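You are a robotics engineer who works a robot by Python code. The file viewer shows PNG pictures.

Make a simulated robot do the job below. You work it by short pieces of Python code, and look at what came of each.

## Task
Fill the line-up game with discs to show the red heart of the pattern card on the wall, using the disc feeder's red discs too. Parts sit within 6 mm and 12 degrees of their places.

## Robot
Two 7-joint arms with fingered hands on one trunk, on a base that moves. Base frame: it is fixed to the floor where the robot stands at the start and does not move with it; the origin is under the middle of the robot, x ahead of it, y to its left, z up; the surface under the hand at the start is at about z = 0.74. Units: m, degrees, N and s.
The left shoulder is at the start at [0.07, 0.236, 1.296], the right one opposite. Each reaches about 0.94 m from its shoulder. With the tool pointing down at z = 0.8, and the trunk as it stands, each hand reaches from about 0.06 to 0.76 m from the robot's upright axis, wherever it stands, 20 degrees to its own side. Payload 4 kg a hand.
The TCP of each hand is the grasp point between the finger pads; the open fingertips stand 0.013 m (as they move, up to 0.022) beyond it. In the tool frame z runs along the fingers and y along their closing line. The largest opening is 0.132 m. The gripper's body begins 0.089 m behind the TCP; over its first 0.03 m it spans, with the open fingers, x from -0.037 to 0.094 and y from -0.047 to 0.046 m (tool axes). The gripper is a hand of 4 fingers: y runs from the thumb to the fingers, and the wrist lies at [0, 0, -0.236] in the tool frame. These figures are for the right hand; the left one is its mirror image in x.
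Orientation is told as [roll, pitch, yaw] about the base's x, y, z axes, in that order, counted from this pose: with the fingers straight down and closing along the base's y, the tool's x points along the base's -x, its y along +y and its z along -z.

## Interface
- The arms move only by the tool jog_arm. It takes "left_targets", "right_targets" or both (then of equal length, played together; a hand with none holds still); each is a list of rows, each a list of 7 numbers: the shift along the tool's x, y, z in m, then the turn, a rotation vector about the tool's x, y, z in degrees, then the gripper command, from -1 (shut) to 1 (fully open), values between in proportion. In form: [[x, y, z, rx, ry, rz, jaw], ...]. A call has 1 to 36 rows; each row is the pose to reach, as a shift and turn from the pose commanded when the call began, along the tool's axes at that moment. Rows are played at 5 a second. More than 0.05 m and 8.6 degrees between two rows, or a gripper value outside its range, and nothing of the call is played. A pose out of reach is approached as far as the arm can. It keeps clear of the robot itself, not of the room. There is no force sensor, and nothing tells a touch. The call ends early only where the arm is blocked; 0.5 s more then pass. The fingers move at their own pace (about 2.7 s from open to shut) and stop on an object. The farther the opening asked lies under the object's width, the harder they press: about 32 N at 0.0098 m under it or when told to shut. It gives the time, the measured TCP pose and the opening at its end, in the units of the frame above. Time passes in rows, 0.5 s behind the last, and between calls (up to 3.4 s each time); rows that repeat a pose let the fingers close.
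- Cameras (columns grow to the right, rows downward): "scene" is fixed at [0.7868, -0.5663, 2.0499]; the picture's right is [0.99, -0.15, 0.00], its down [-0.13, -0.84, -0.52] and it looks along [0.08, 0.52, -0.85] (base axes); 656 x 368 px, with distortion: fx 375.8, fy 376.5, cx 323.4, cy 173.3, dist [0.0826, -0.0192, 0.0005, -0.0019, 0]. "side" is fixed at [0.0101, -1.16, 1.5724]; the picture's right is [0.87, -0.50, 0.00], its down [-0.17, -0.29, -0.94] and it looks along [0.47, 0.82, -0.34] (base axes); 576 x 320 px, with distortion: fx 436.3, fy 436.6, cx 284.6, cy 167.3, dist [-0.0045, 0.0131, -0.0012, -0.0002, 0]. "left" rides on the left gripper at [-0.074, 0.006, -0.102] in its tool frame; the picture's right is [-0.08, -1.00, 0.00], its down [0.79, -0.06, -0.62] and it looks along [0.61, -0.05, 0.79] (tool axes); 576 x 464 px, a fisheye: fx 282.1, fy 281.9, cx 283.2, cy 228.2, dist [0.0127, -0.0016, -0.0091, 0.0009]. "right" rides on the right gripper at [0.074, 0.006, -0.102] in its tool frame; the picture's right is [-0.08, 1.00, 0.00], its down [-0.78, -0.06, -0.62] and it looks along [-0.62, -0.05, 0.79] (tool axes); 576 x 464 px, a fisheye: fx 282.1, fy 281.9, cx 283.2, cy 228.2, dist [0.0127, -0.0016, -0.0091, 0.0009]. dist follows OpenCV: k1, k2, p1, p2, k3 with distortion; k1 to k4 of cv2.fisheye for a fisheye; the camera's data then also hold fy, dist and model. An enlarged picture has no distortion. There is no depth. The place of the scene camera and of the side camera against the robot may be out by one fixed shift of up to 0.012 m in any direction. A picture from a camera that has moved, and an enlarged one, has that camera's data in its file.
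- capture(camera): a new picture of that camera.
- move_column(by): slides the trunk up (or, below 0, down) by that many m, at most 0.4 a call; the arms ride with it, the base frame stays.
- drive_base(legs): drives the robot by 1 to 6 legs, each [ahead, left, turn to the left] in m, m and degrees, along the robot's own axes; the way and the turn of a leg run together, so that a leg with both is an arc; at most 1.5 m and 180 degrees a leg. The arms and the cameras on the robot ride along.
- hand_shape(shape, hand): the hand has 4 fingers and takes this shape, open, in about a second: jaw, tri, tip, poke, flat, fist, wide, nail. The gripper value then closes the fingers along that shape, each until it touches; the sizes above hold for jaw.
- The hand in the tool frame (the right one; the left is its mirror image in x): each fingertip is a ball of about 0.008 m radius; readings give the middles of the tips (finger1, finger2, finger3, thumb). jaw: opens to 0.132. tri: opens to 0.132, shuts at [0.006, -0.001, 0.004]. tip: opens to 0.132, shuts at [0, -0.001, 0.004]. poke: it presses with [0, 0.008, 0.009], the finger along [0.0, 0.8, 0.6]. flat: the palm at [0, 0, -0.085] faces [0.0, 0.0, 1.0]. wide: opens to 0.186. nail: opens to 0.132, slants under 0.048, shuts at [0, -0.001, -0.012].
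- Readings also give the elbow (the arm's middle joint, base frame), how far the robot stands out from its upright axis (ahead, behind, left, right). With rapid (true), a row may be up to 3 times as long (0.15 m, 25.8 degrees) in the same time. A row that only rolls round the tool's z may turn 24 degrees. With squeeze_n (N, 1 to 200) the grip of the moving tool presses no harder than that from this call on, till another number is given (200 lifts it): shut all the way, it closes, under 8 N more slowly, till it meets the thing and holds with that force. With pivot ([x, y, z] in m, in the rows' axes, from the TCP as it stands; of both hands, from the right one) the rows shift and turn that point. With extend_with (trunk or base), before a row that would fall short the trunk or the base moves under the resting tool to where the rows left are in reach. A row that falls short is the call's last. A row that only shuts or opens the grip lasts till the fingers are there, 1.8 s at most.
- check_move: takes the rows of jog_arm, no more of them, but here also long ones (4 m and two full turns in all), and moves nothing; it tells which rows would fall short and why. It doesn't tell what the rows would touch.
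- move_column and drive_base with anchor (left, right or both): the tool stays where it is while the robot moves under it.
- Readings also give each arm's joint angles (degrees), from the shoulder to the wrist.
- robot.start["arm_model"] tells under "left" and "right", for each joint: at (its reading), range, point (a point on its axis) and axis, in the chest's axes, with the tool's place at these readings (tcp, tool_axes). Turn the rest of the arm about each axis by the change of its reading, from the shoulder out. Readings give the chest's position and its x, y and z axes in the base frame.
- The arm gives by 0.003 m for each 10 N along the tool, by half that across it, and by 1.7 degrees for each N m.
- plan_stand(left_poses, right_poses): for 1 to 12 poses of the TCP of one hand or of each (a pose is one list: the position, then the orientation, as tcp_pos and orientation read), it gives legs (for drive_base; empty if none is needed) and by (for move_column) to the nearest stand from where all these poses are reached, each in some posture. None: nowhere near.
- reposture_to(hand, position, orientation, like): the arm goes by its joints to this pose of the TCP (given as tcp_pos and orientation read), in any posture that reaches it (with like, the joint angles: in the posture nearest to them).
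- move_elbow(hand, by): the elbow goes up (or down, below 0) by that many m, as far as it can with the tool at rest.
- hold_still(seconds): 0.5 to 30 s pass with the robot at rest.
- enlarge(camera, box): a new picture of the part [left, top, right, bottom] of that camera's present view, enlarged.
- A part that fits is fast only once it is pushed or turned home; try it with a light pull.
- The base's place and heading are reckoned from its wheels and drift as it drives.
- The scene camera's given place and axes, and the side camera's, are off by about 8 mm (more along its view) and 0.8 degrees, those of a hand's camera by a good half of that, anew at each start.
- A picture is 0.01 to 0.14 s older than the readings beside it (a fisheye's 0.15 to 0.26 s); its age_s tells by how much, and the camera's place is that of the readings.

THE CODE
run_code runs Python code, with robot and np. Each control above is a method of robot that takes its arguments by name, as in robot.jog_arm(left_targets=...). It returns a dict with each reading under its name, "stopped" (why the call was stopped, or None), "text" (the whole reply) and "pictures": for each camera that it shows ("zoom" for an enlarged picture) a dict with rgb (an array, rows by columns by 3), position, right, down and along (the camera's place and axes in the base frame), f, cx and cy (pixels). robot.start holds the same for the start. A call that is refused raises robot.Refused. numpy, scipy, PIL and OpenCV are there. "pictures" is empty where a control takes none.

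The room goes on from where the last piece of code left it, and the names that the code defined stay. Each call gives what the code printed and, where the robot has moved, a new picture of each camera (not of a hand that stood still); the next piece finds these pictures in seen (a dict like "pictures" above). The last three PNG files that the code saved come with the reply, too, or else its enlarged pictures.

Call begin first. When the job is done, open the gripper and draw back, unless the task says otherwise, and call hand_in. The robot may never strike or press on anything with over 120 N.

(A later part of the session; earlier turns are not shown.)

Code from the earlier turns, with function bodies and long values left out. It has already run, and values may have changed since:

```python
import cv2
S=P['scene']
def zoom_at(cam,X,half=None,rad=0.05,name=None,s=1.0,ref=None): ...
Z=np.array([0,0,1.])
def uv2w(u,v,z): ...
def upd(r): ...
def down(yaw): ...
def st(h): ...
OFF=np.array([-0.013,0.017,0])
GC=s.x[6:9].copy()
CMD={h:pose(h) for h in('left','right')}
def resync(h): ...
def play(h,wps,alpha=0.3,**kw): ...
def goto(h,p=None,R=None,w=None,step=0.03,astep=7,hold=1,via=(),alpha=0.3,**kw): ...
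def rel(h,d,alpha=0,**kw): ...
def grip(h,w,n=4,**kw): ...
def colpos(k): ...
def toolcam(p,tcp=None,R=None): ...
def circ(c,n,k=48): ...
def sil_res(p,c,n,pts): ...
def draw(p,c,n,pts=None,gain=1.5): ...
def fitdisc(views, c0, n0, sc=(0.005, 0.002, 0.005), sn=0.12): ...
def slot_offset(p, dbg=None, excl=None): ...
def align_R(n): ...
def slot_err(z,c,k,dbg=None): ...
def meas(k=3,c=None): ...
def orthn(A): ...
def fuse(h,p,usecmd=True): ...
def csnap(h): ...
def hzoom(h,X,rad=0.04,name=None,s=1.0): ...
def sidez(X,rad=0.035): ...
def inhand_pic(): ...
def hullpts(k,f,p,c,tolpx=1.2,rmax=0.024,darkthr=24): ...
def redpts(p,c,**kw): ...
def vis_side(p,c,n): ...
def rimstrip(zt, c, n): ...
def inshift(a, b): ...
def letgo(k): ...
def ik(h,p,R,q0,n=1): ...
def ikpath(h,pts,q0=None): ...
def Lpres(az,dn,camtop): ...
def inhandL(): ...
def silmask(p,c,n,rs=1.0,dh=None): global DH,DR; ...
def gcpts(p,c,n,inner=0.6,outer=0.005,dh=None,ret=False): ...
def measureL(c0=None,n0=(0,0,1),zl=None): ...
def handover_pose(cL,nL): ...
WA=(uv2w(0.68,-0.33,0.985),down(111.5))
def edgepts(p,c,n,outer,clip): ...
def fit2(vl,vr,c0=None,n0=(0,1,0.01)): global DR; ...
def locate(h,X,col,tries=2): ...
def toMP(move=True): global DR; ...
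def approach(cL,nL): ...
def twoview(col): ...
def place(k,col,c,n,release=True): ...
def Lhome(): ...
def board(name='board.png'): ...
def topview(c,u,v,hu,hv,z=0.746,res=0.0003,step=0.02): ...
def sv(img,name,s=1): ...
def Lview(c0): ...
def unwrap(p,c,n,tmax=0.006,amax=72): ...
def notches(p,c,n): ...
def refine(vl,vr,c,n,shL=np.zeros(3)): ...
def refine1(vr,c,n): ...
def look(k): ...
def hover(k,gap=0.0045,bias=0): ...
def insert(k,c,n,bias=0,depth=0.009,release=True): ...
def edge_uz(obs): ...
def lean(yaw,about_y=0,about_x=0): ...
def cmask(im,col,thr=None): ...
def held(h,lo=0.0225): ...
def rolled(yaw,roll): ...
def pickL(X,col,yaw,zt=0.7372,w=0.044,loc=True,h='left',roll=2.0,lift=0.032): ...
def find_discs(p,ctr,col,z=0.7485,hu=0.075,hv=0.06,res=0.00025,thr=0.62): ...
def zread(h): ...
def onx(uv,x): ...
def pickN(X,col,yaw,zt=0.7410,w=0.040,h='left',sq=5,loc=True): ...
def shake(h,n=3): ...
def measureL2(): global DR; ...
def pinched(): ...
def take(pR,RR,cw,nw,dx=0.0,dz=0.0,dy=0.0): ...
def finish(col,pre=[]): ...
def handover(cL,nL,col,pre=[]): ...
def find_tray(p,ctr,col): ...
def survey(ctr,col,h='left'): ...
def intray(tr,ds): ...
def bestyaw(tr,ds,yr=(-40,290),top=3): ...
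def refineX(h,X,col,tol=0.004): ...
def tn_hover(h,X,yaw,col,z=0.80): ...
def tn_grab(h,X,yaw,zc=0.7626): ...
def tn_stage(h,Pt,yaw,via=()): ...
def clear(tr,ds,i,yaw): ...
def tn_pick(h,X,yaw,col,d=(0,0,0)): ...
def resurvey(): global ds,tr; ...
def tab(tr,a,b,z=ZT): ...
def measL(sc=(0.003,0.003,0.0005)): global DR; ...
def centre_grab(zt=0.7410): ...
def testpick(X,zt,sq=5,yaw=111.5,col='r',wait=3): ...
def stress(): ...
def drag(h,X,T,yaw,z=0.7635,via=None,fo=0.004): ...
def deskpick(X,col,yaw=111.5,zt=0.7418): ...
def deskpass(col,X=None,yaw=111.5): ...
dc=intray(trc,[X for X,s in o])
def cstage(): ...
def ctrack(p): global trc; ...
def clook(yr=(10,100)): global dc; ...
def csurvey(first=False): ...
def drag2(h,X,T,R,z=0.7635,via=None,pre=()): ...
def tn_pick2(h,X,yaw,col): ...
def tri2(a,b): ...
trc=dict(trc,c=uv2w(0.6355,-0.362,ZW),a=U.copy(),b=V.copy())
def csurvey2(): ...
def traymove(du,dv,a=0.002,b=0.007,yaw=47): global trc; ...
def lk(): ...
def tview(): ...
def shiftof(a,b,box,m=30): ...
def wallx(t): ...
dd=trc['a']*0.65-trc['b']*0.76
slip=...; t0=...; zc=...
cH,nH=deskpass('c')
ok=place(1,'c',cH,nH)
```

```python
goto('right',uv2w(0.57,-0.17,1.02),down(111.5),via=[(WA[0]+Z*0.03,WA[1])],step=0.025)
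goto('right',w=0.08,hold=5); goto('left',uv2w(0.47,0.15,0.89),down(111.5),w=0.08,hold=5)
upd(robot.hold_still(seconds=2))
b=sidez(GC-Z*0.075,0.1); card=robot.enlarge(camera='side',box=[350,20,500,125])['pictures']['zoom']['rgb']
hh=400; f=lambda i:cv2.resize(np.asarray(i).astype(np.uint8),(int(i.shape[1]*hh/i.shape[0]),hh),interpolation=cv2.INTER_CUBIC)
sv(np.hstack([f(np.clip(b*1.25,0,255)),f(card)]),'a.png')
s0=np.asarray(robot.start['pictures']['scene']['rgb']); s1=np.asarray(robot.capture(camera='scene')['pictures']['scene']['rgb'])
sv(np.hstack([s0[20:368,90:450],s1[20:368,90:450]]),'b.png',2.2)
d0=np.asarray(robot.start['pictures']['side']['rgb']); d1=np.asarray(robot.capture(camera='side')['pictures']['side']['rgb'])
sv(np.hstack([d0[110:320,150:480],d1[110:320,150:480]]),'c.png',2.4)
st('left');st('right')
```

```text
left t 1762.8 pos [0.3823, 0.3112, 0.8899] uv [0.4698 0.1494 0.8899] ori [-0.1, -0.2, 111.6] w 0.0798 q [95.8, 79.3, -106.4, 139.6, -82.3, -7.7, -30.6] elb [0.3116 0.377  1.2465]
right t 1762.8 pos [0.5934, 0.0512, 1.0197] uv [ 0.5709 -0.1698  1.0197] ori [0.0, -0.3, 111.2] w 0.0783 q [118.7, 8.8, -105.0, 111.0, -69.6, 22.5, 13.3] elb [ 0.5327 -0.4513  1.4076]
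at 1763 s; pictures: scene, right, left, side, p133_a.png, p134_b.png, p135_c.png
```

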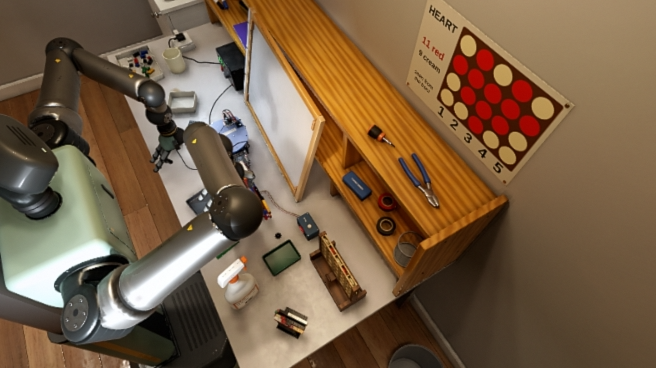

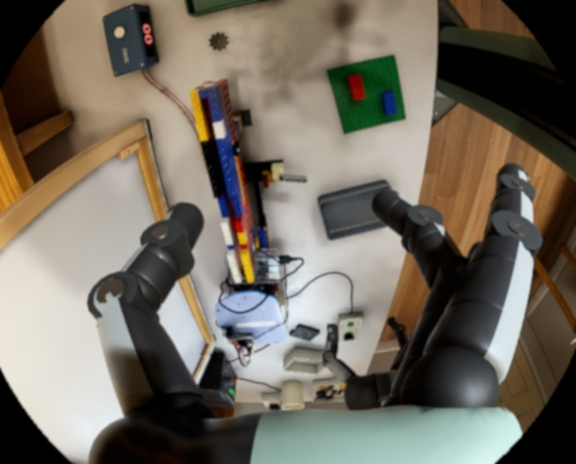

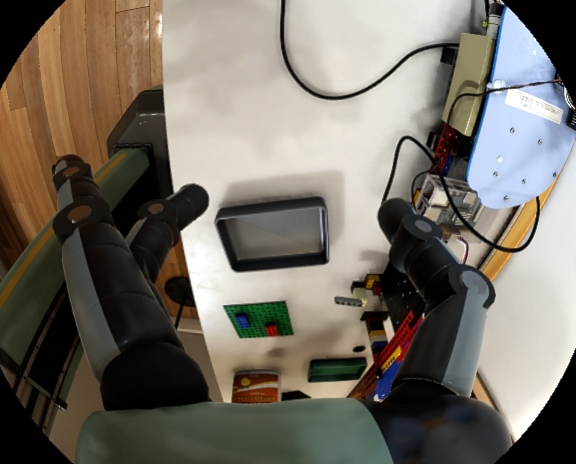

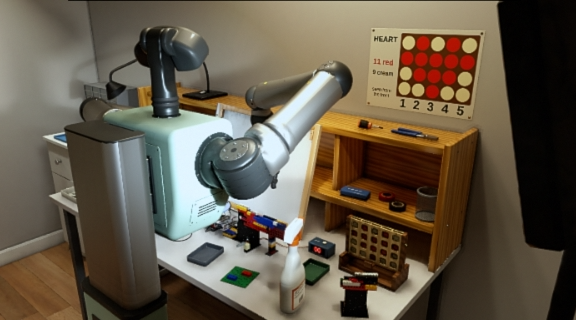

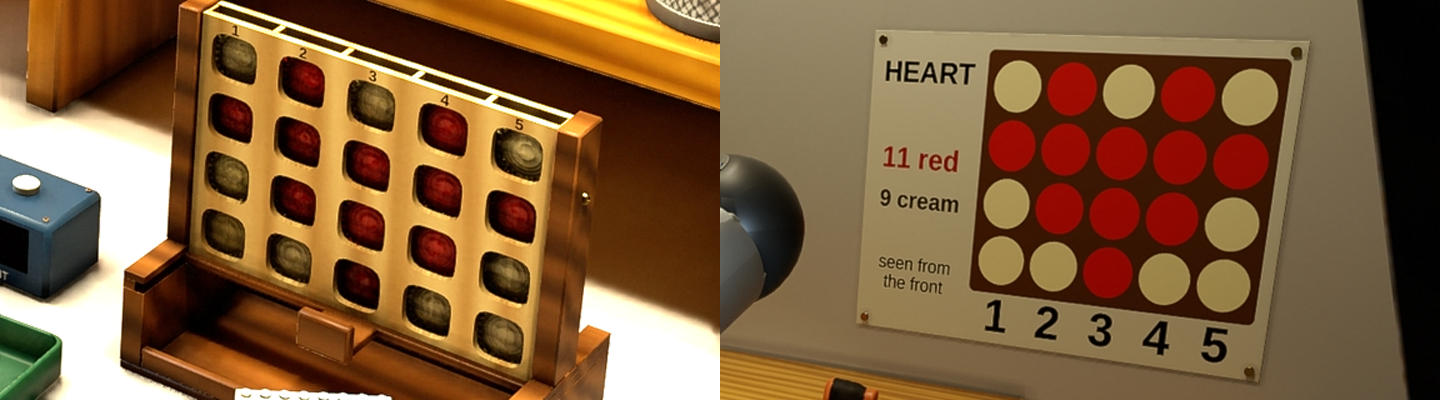

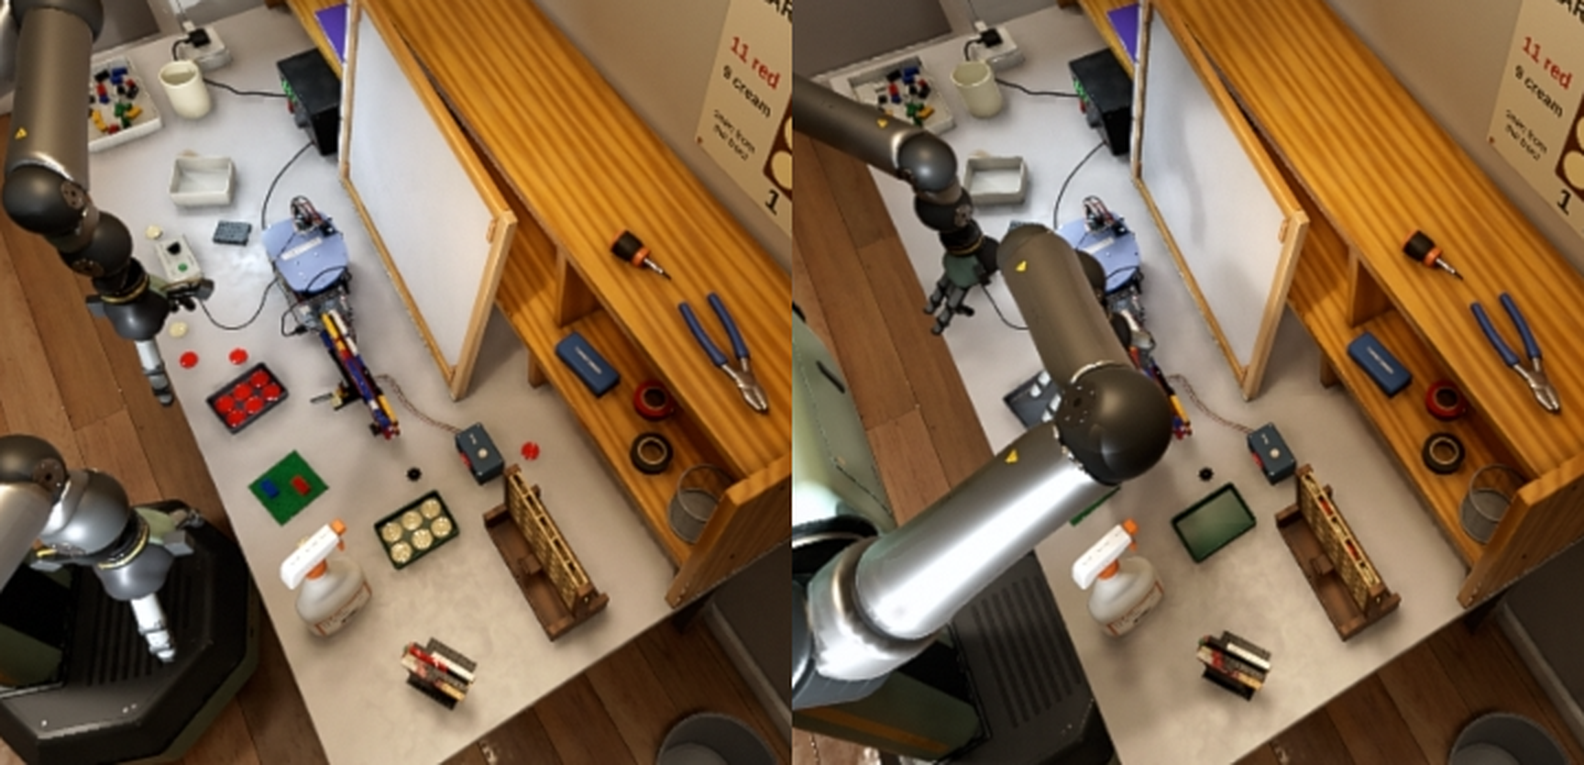

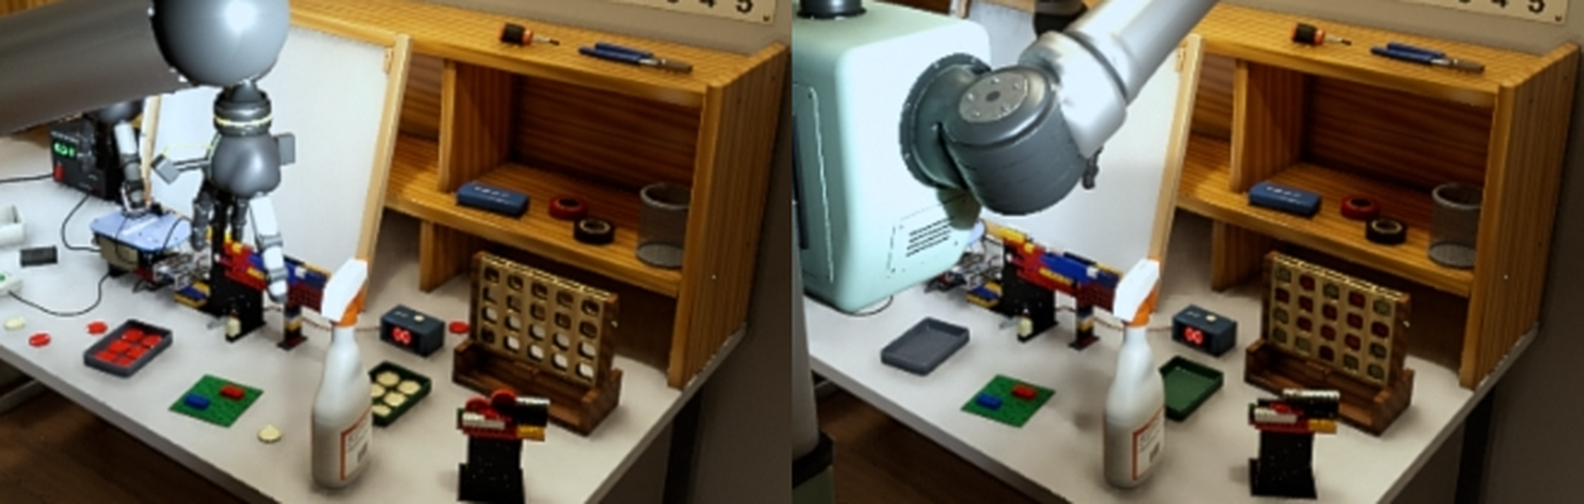

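```python
goto('right',uv2w(0.64,-0.02,1.0),down(111.5),w=0.12,hold=5,step=0.02)
z1=hzoom('right',uv2w(0.665,-0.09,0.85),0.11)['rgb']; z2=hzoom('right',uv2w(0.68,0.10,0.82),0.11)['rgb']
sv(np.clip(np.hstack([cv2.resize(np.asarray(z1),(700,700)),cv2.resize(np.asarray(z2),(700,700))])*1.3,0,255),'a.png')
zs=zoom_at('scene',uv2w(0.55,-0.56,0.84)-OFF,rad=0.06,ref=S); sv(np.clip(zs['rgb']*1.4,0,255),'b.png')
sv(sidez(uv2w(0.67,-0.02,0.81),0.16),'c.png',1.6)
```

```text
at 1766 s; pictures: scene, right, side, p136_a.png, p137_b.png, p138_c.png
```

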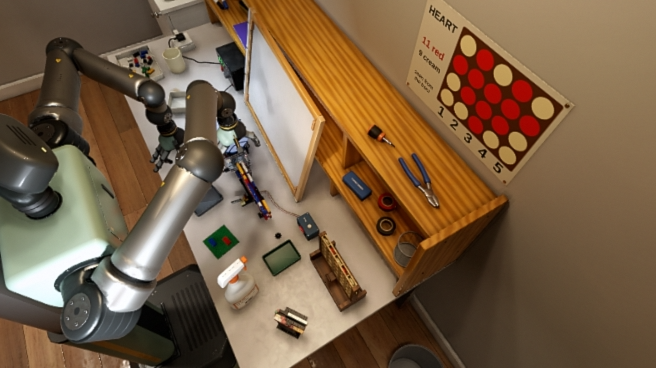

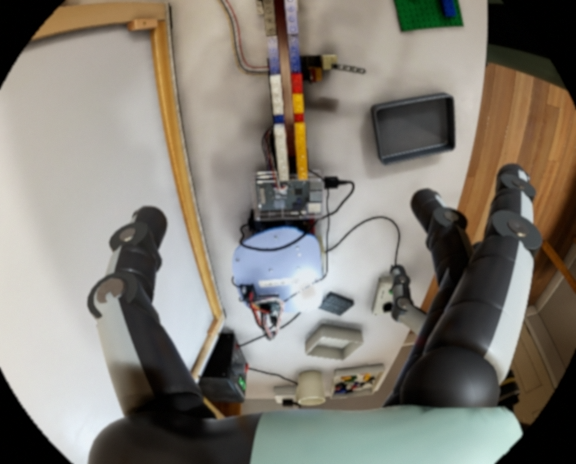

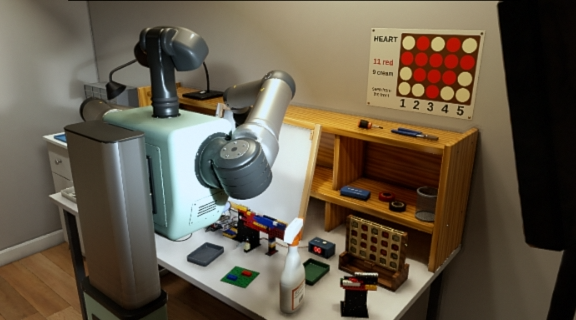

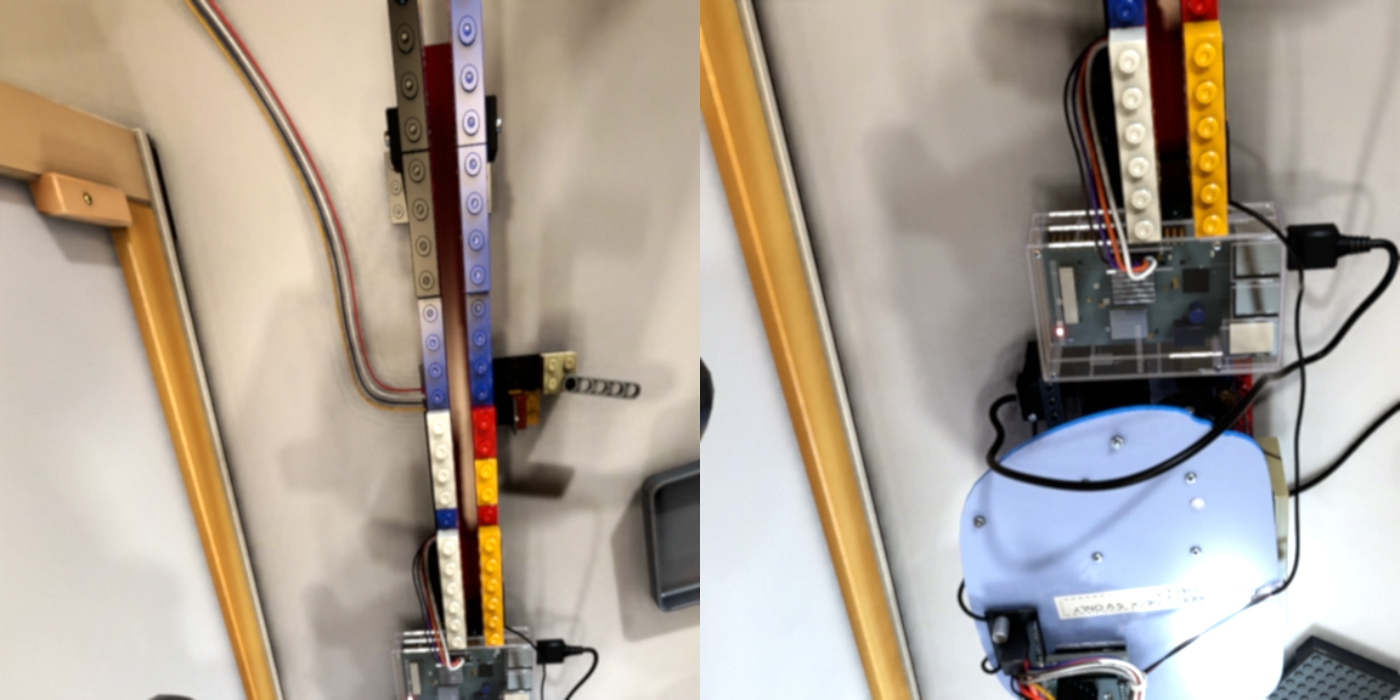

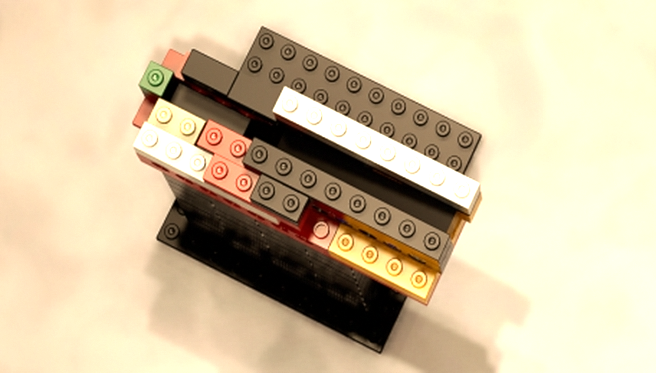

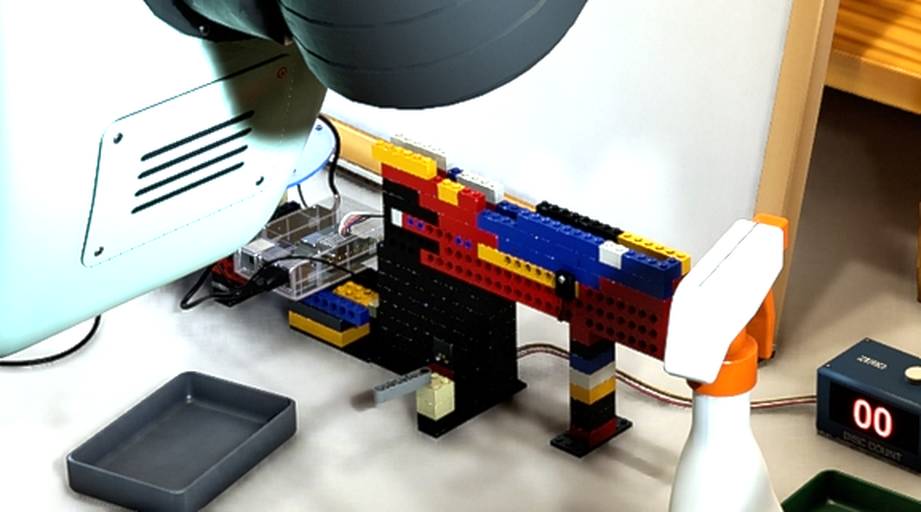

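```python
goto('right',uv2w(0.56,-0.17,1.04),down(111.5),step=0.025,hold=2)
upd(robot.hold_still(seconds=2)); board('a.png'); st('left'); st('right')
```

```text
left t 1770.1 pos [0.3822, 0.3112, 0.8899] uv [0.4697 0.1495 0.8899] ori [0.1, -0.2, 111.7] w 0.0798 q [95.9, 79.3, -106.3, 139.6, -82.5, -7.5, -30.6] elb [0.3096 0.3777 1.2483]
right t 1770.1 pos [0.5823, 0.0482, 1.0408] uv [ 0.5594 -0.1686  1.0408] ori [-0.2, 0.3, 111.7] w 0.1191 q [122.0, 8.8, -103.9, 112.6, -69.6, 25.4, 14.8] elb [ 0.5199 -0.4534  1.4251]
at 1770 s; pictures: scene, right, side, p139_a.png
```

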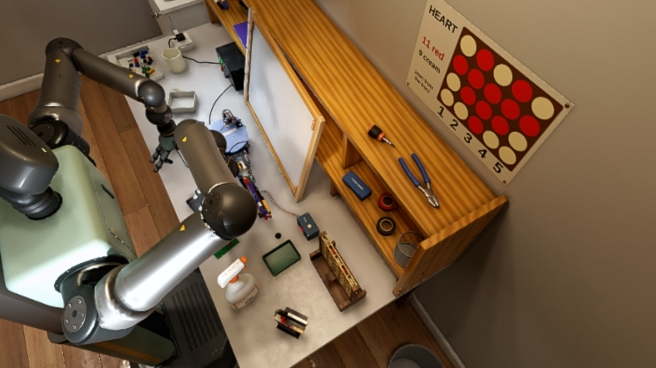

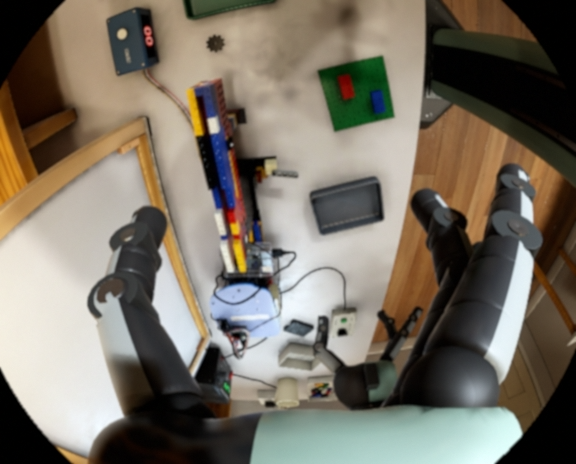

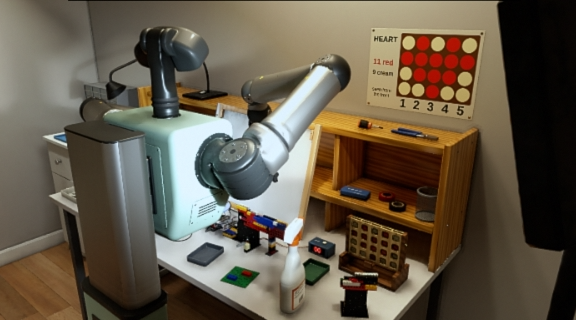

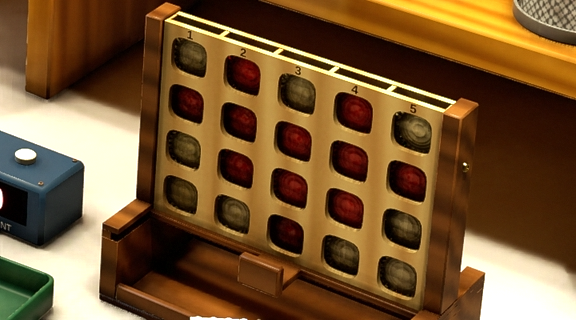

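Request:
hand_in()

```text
Handed in.
```

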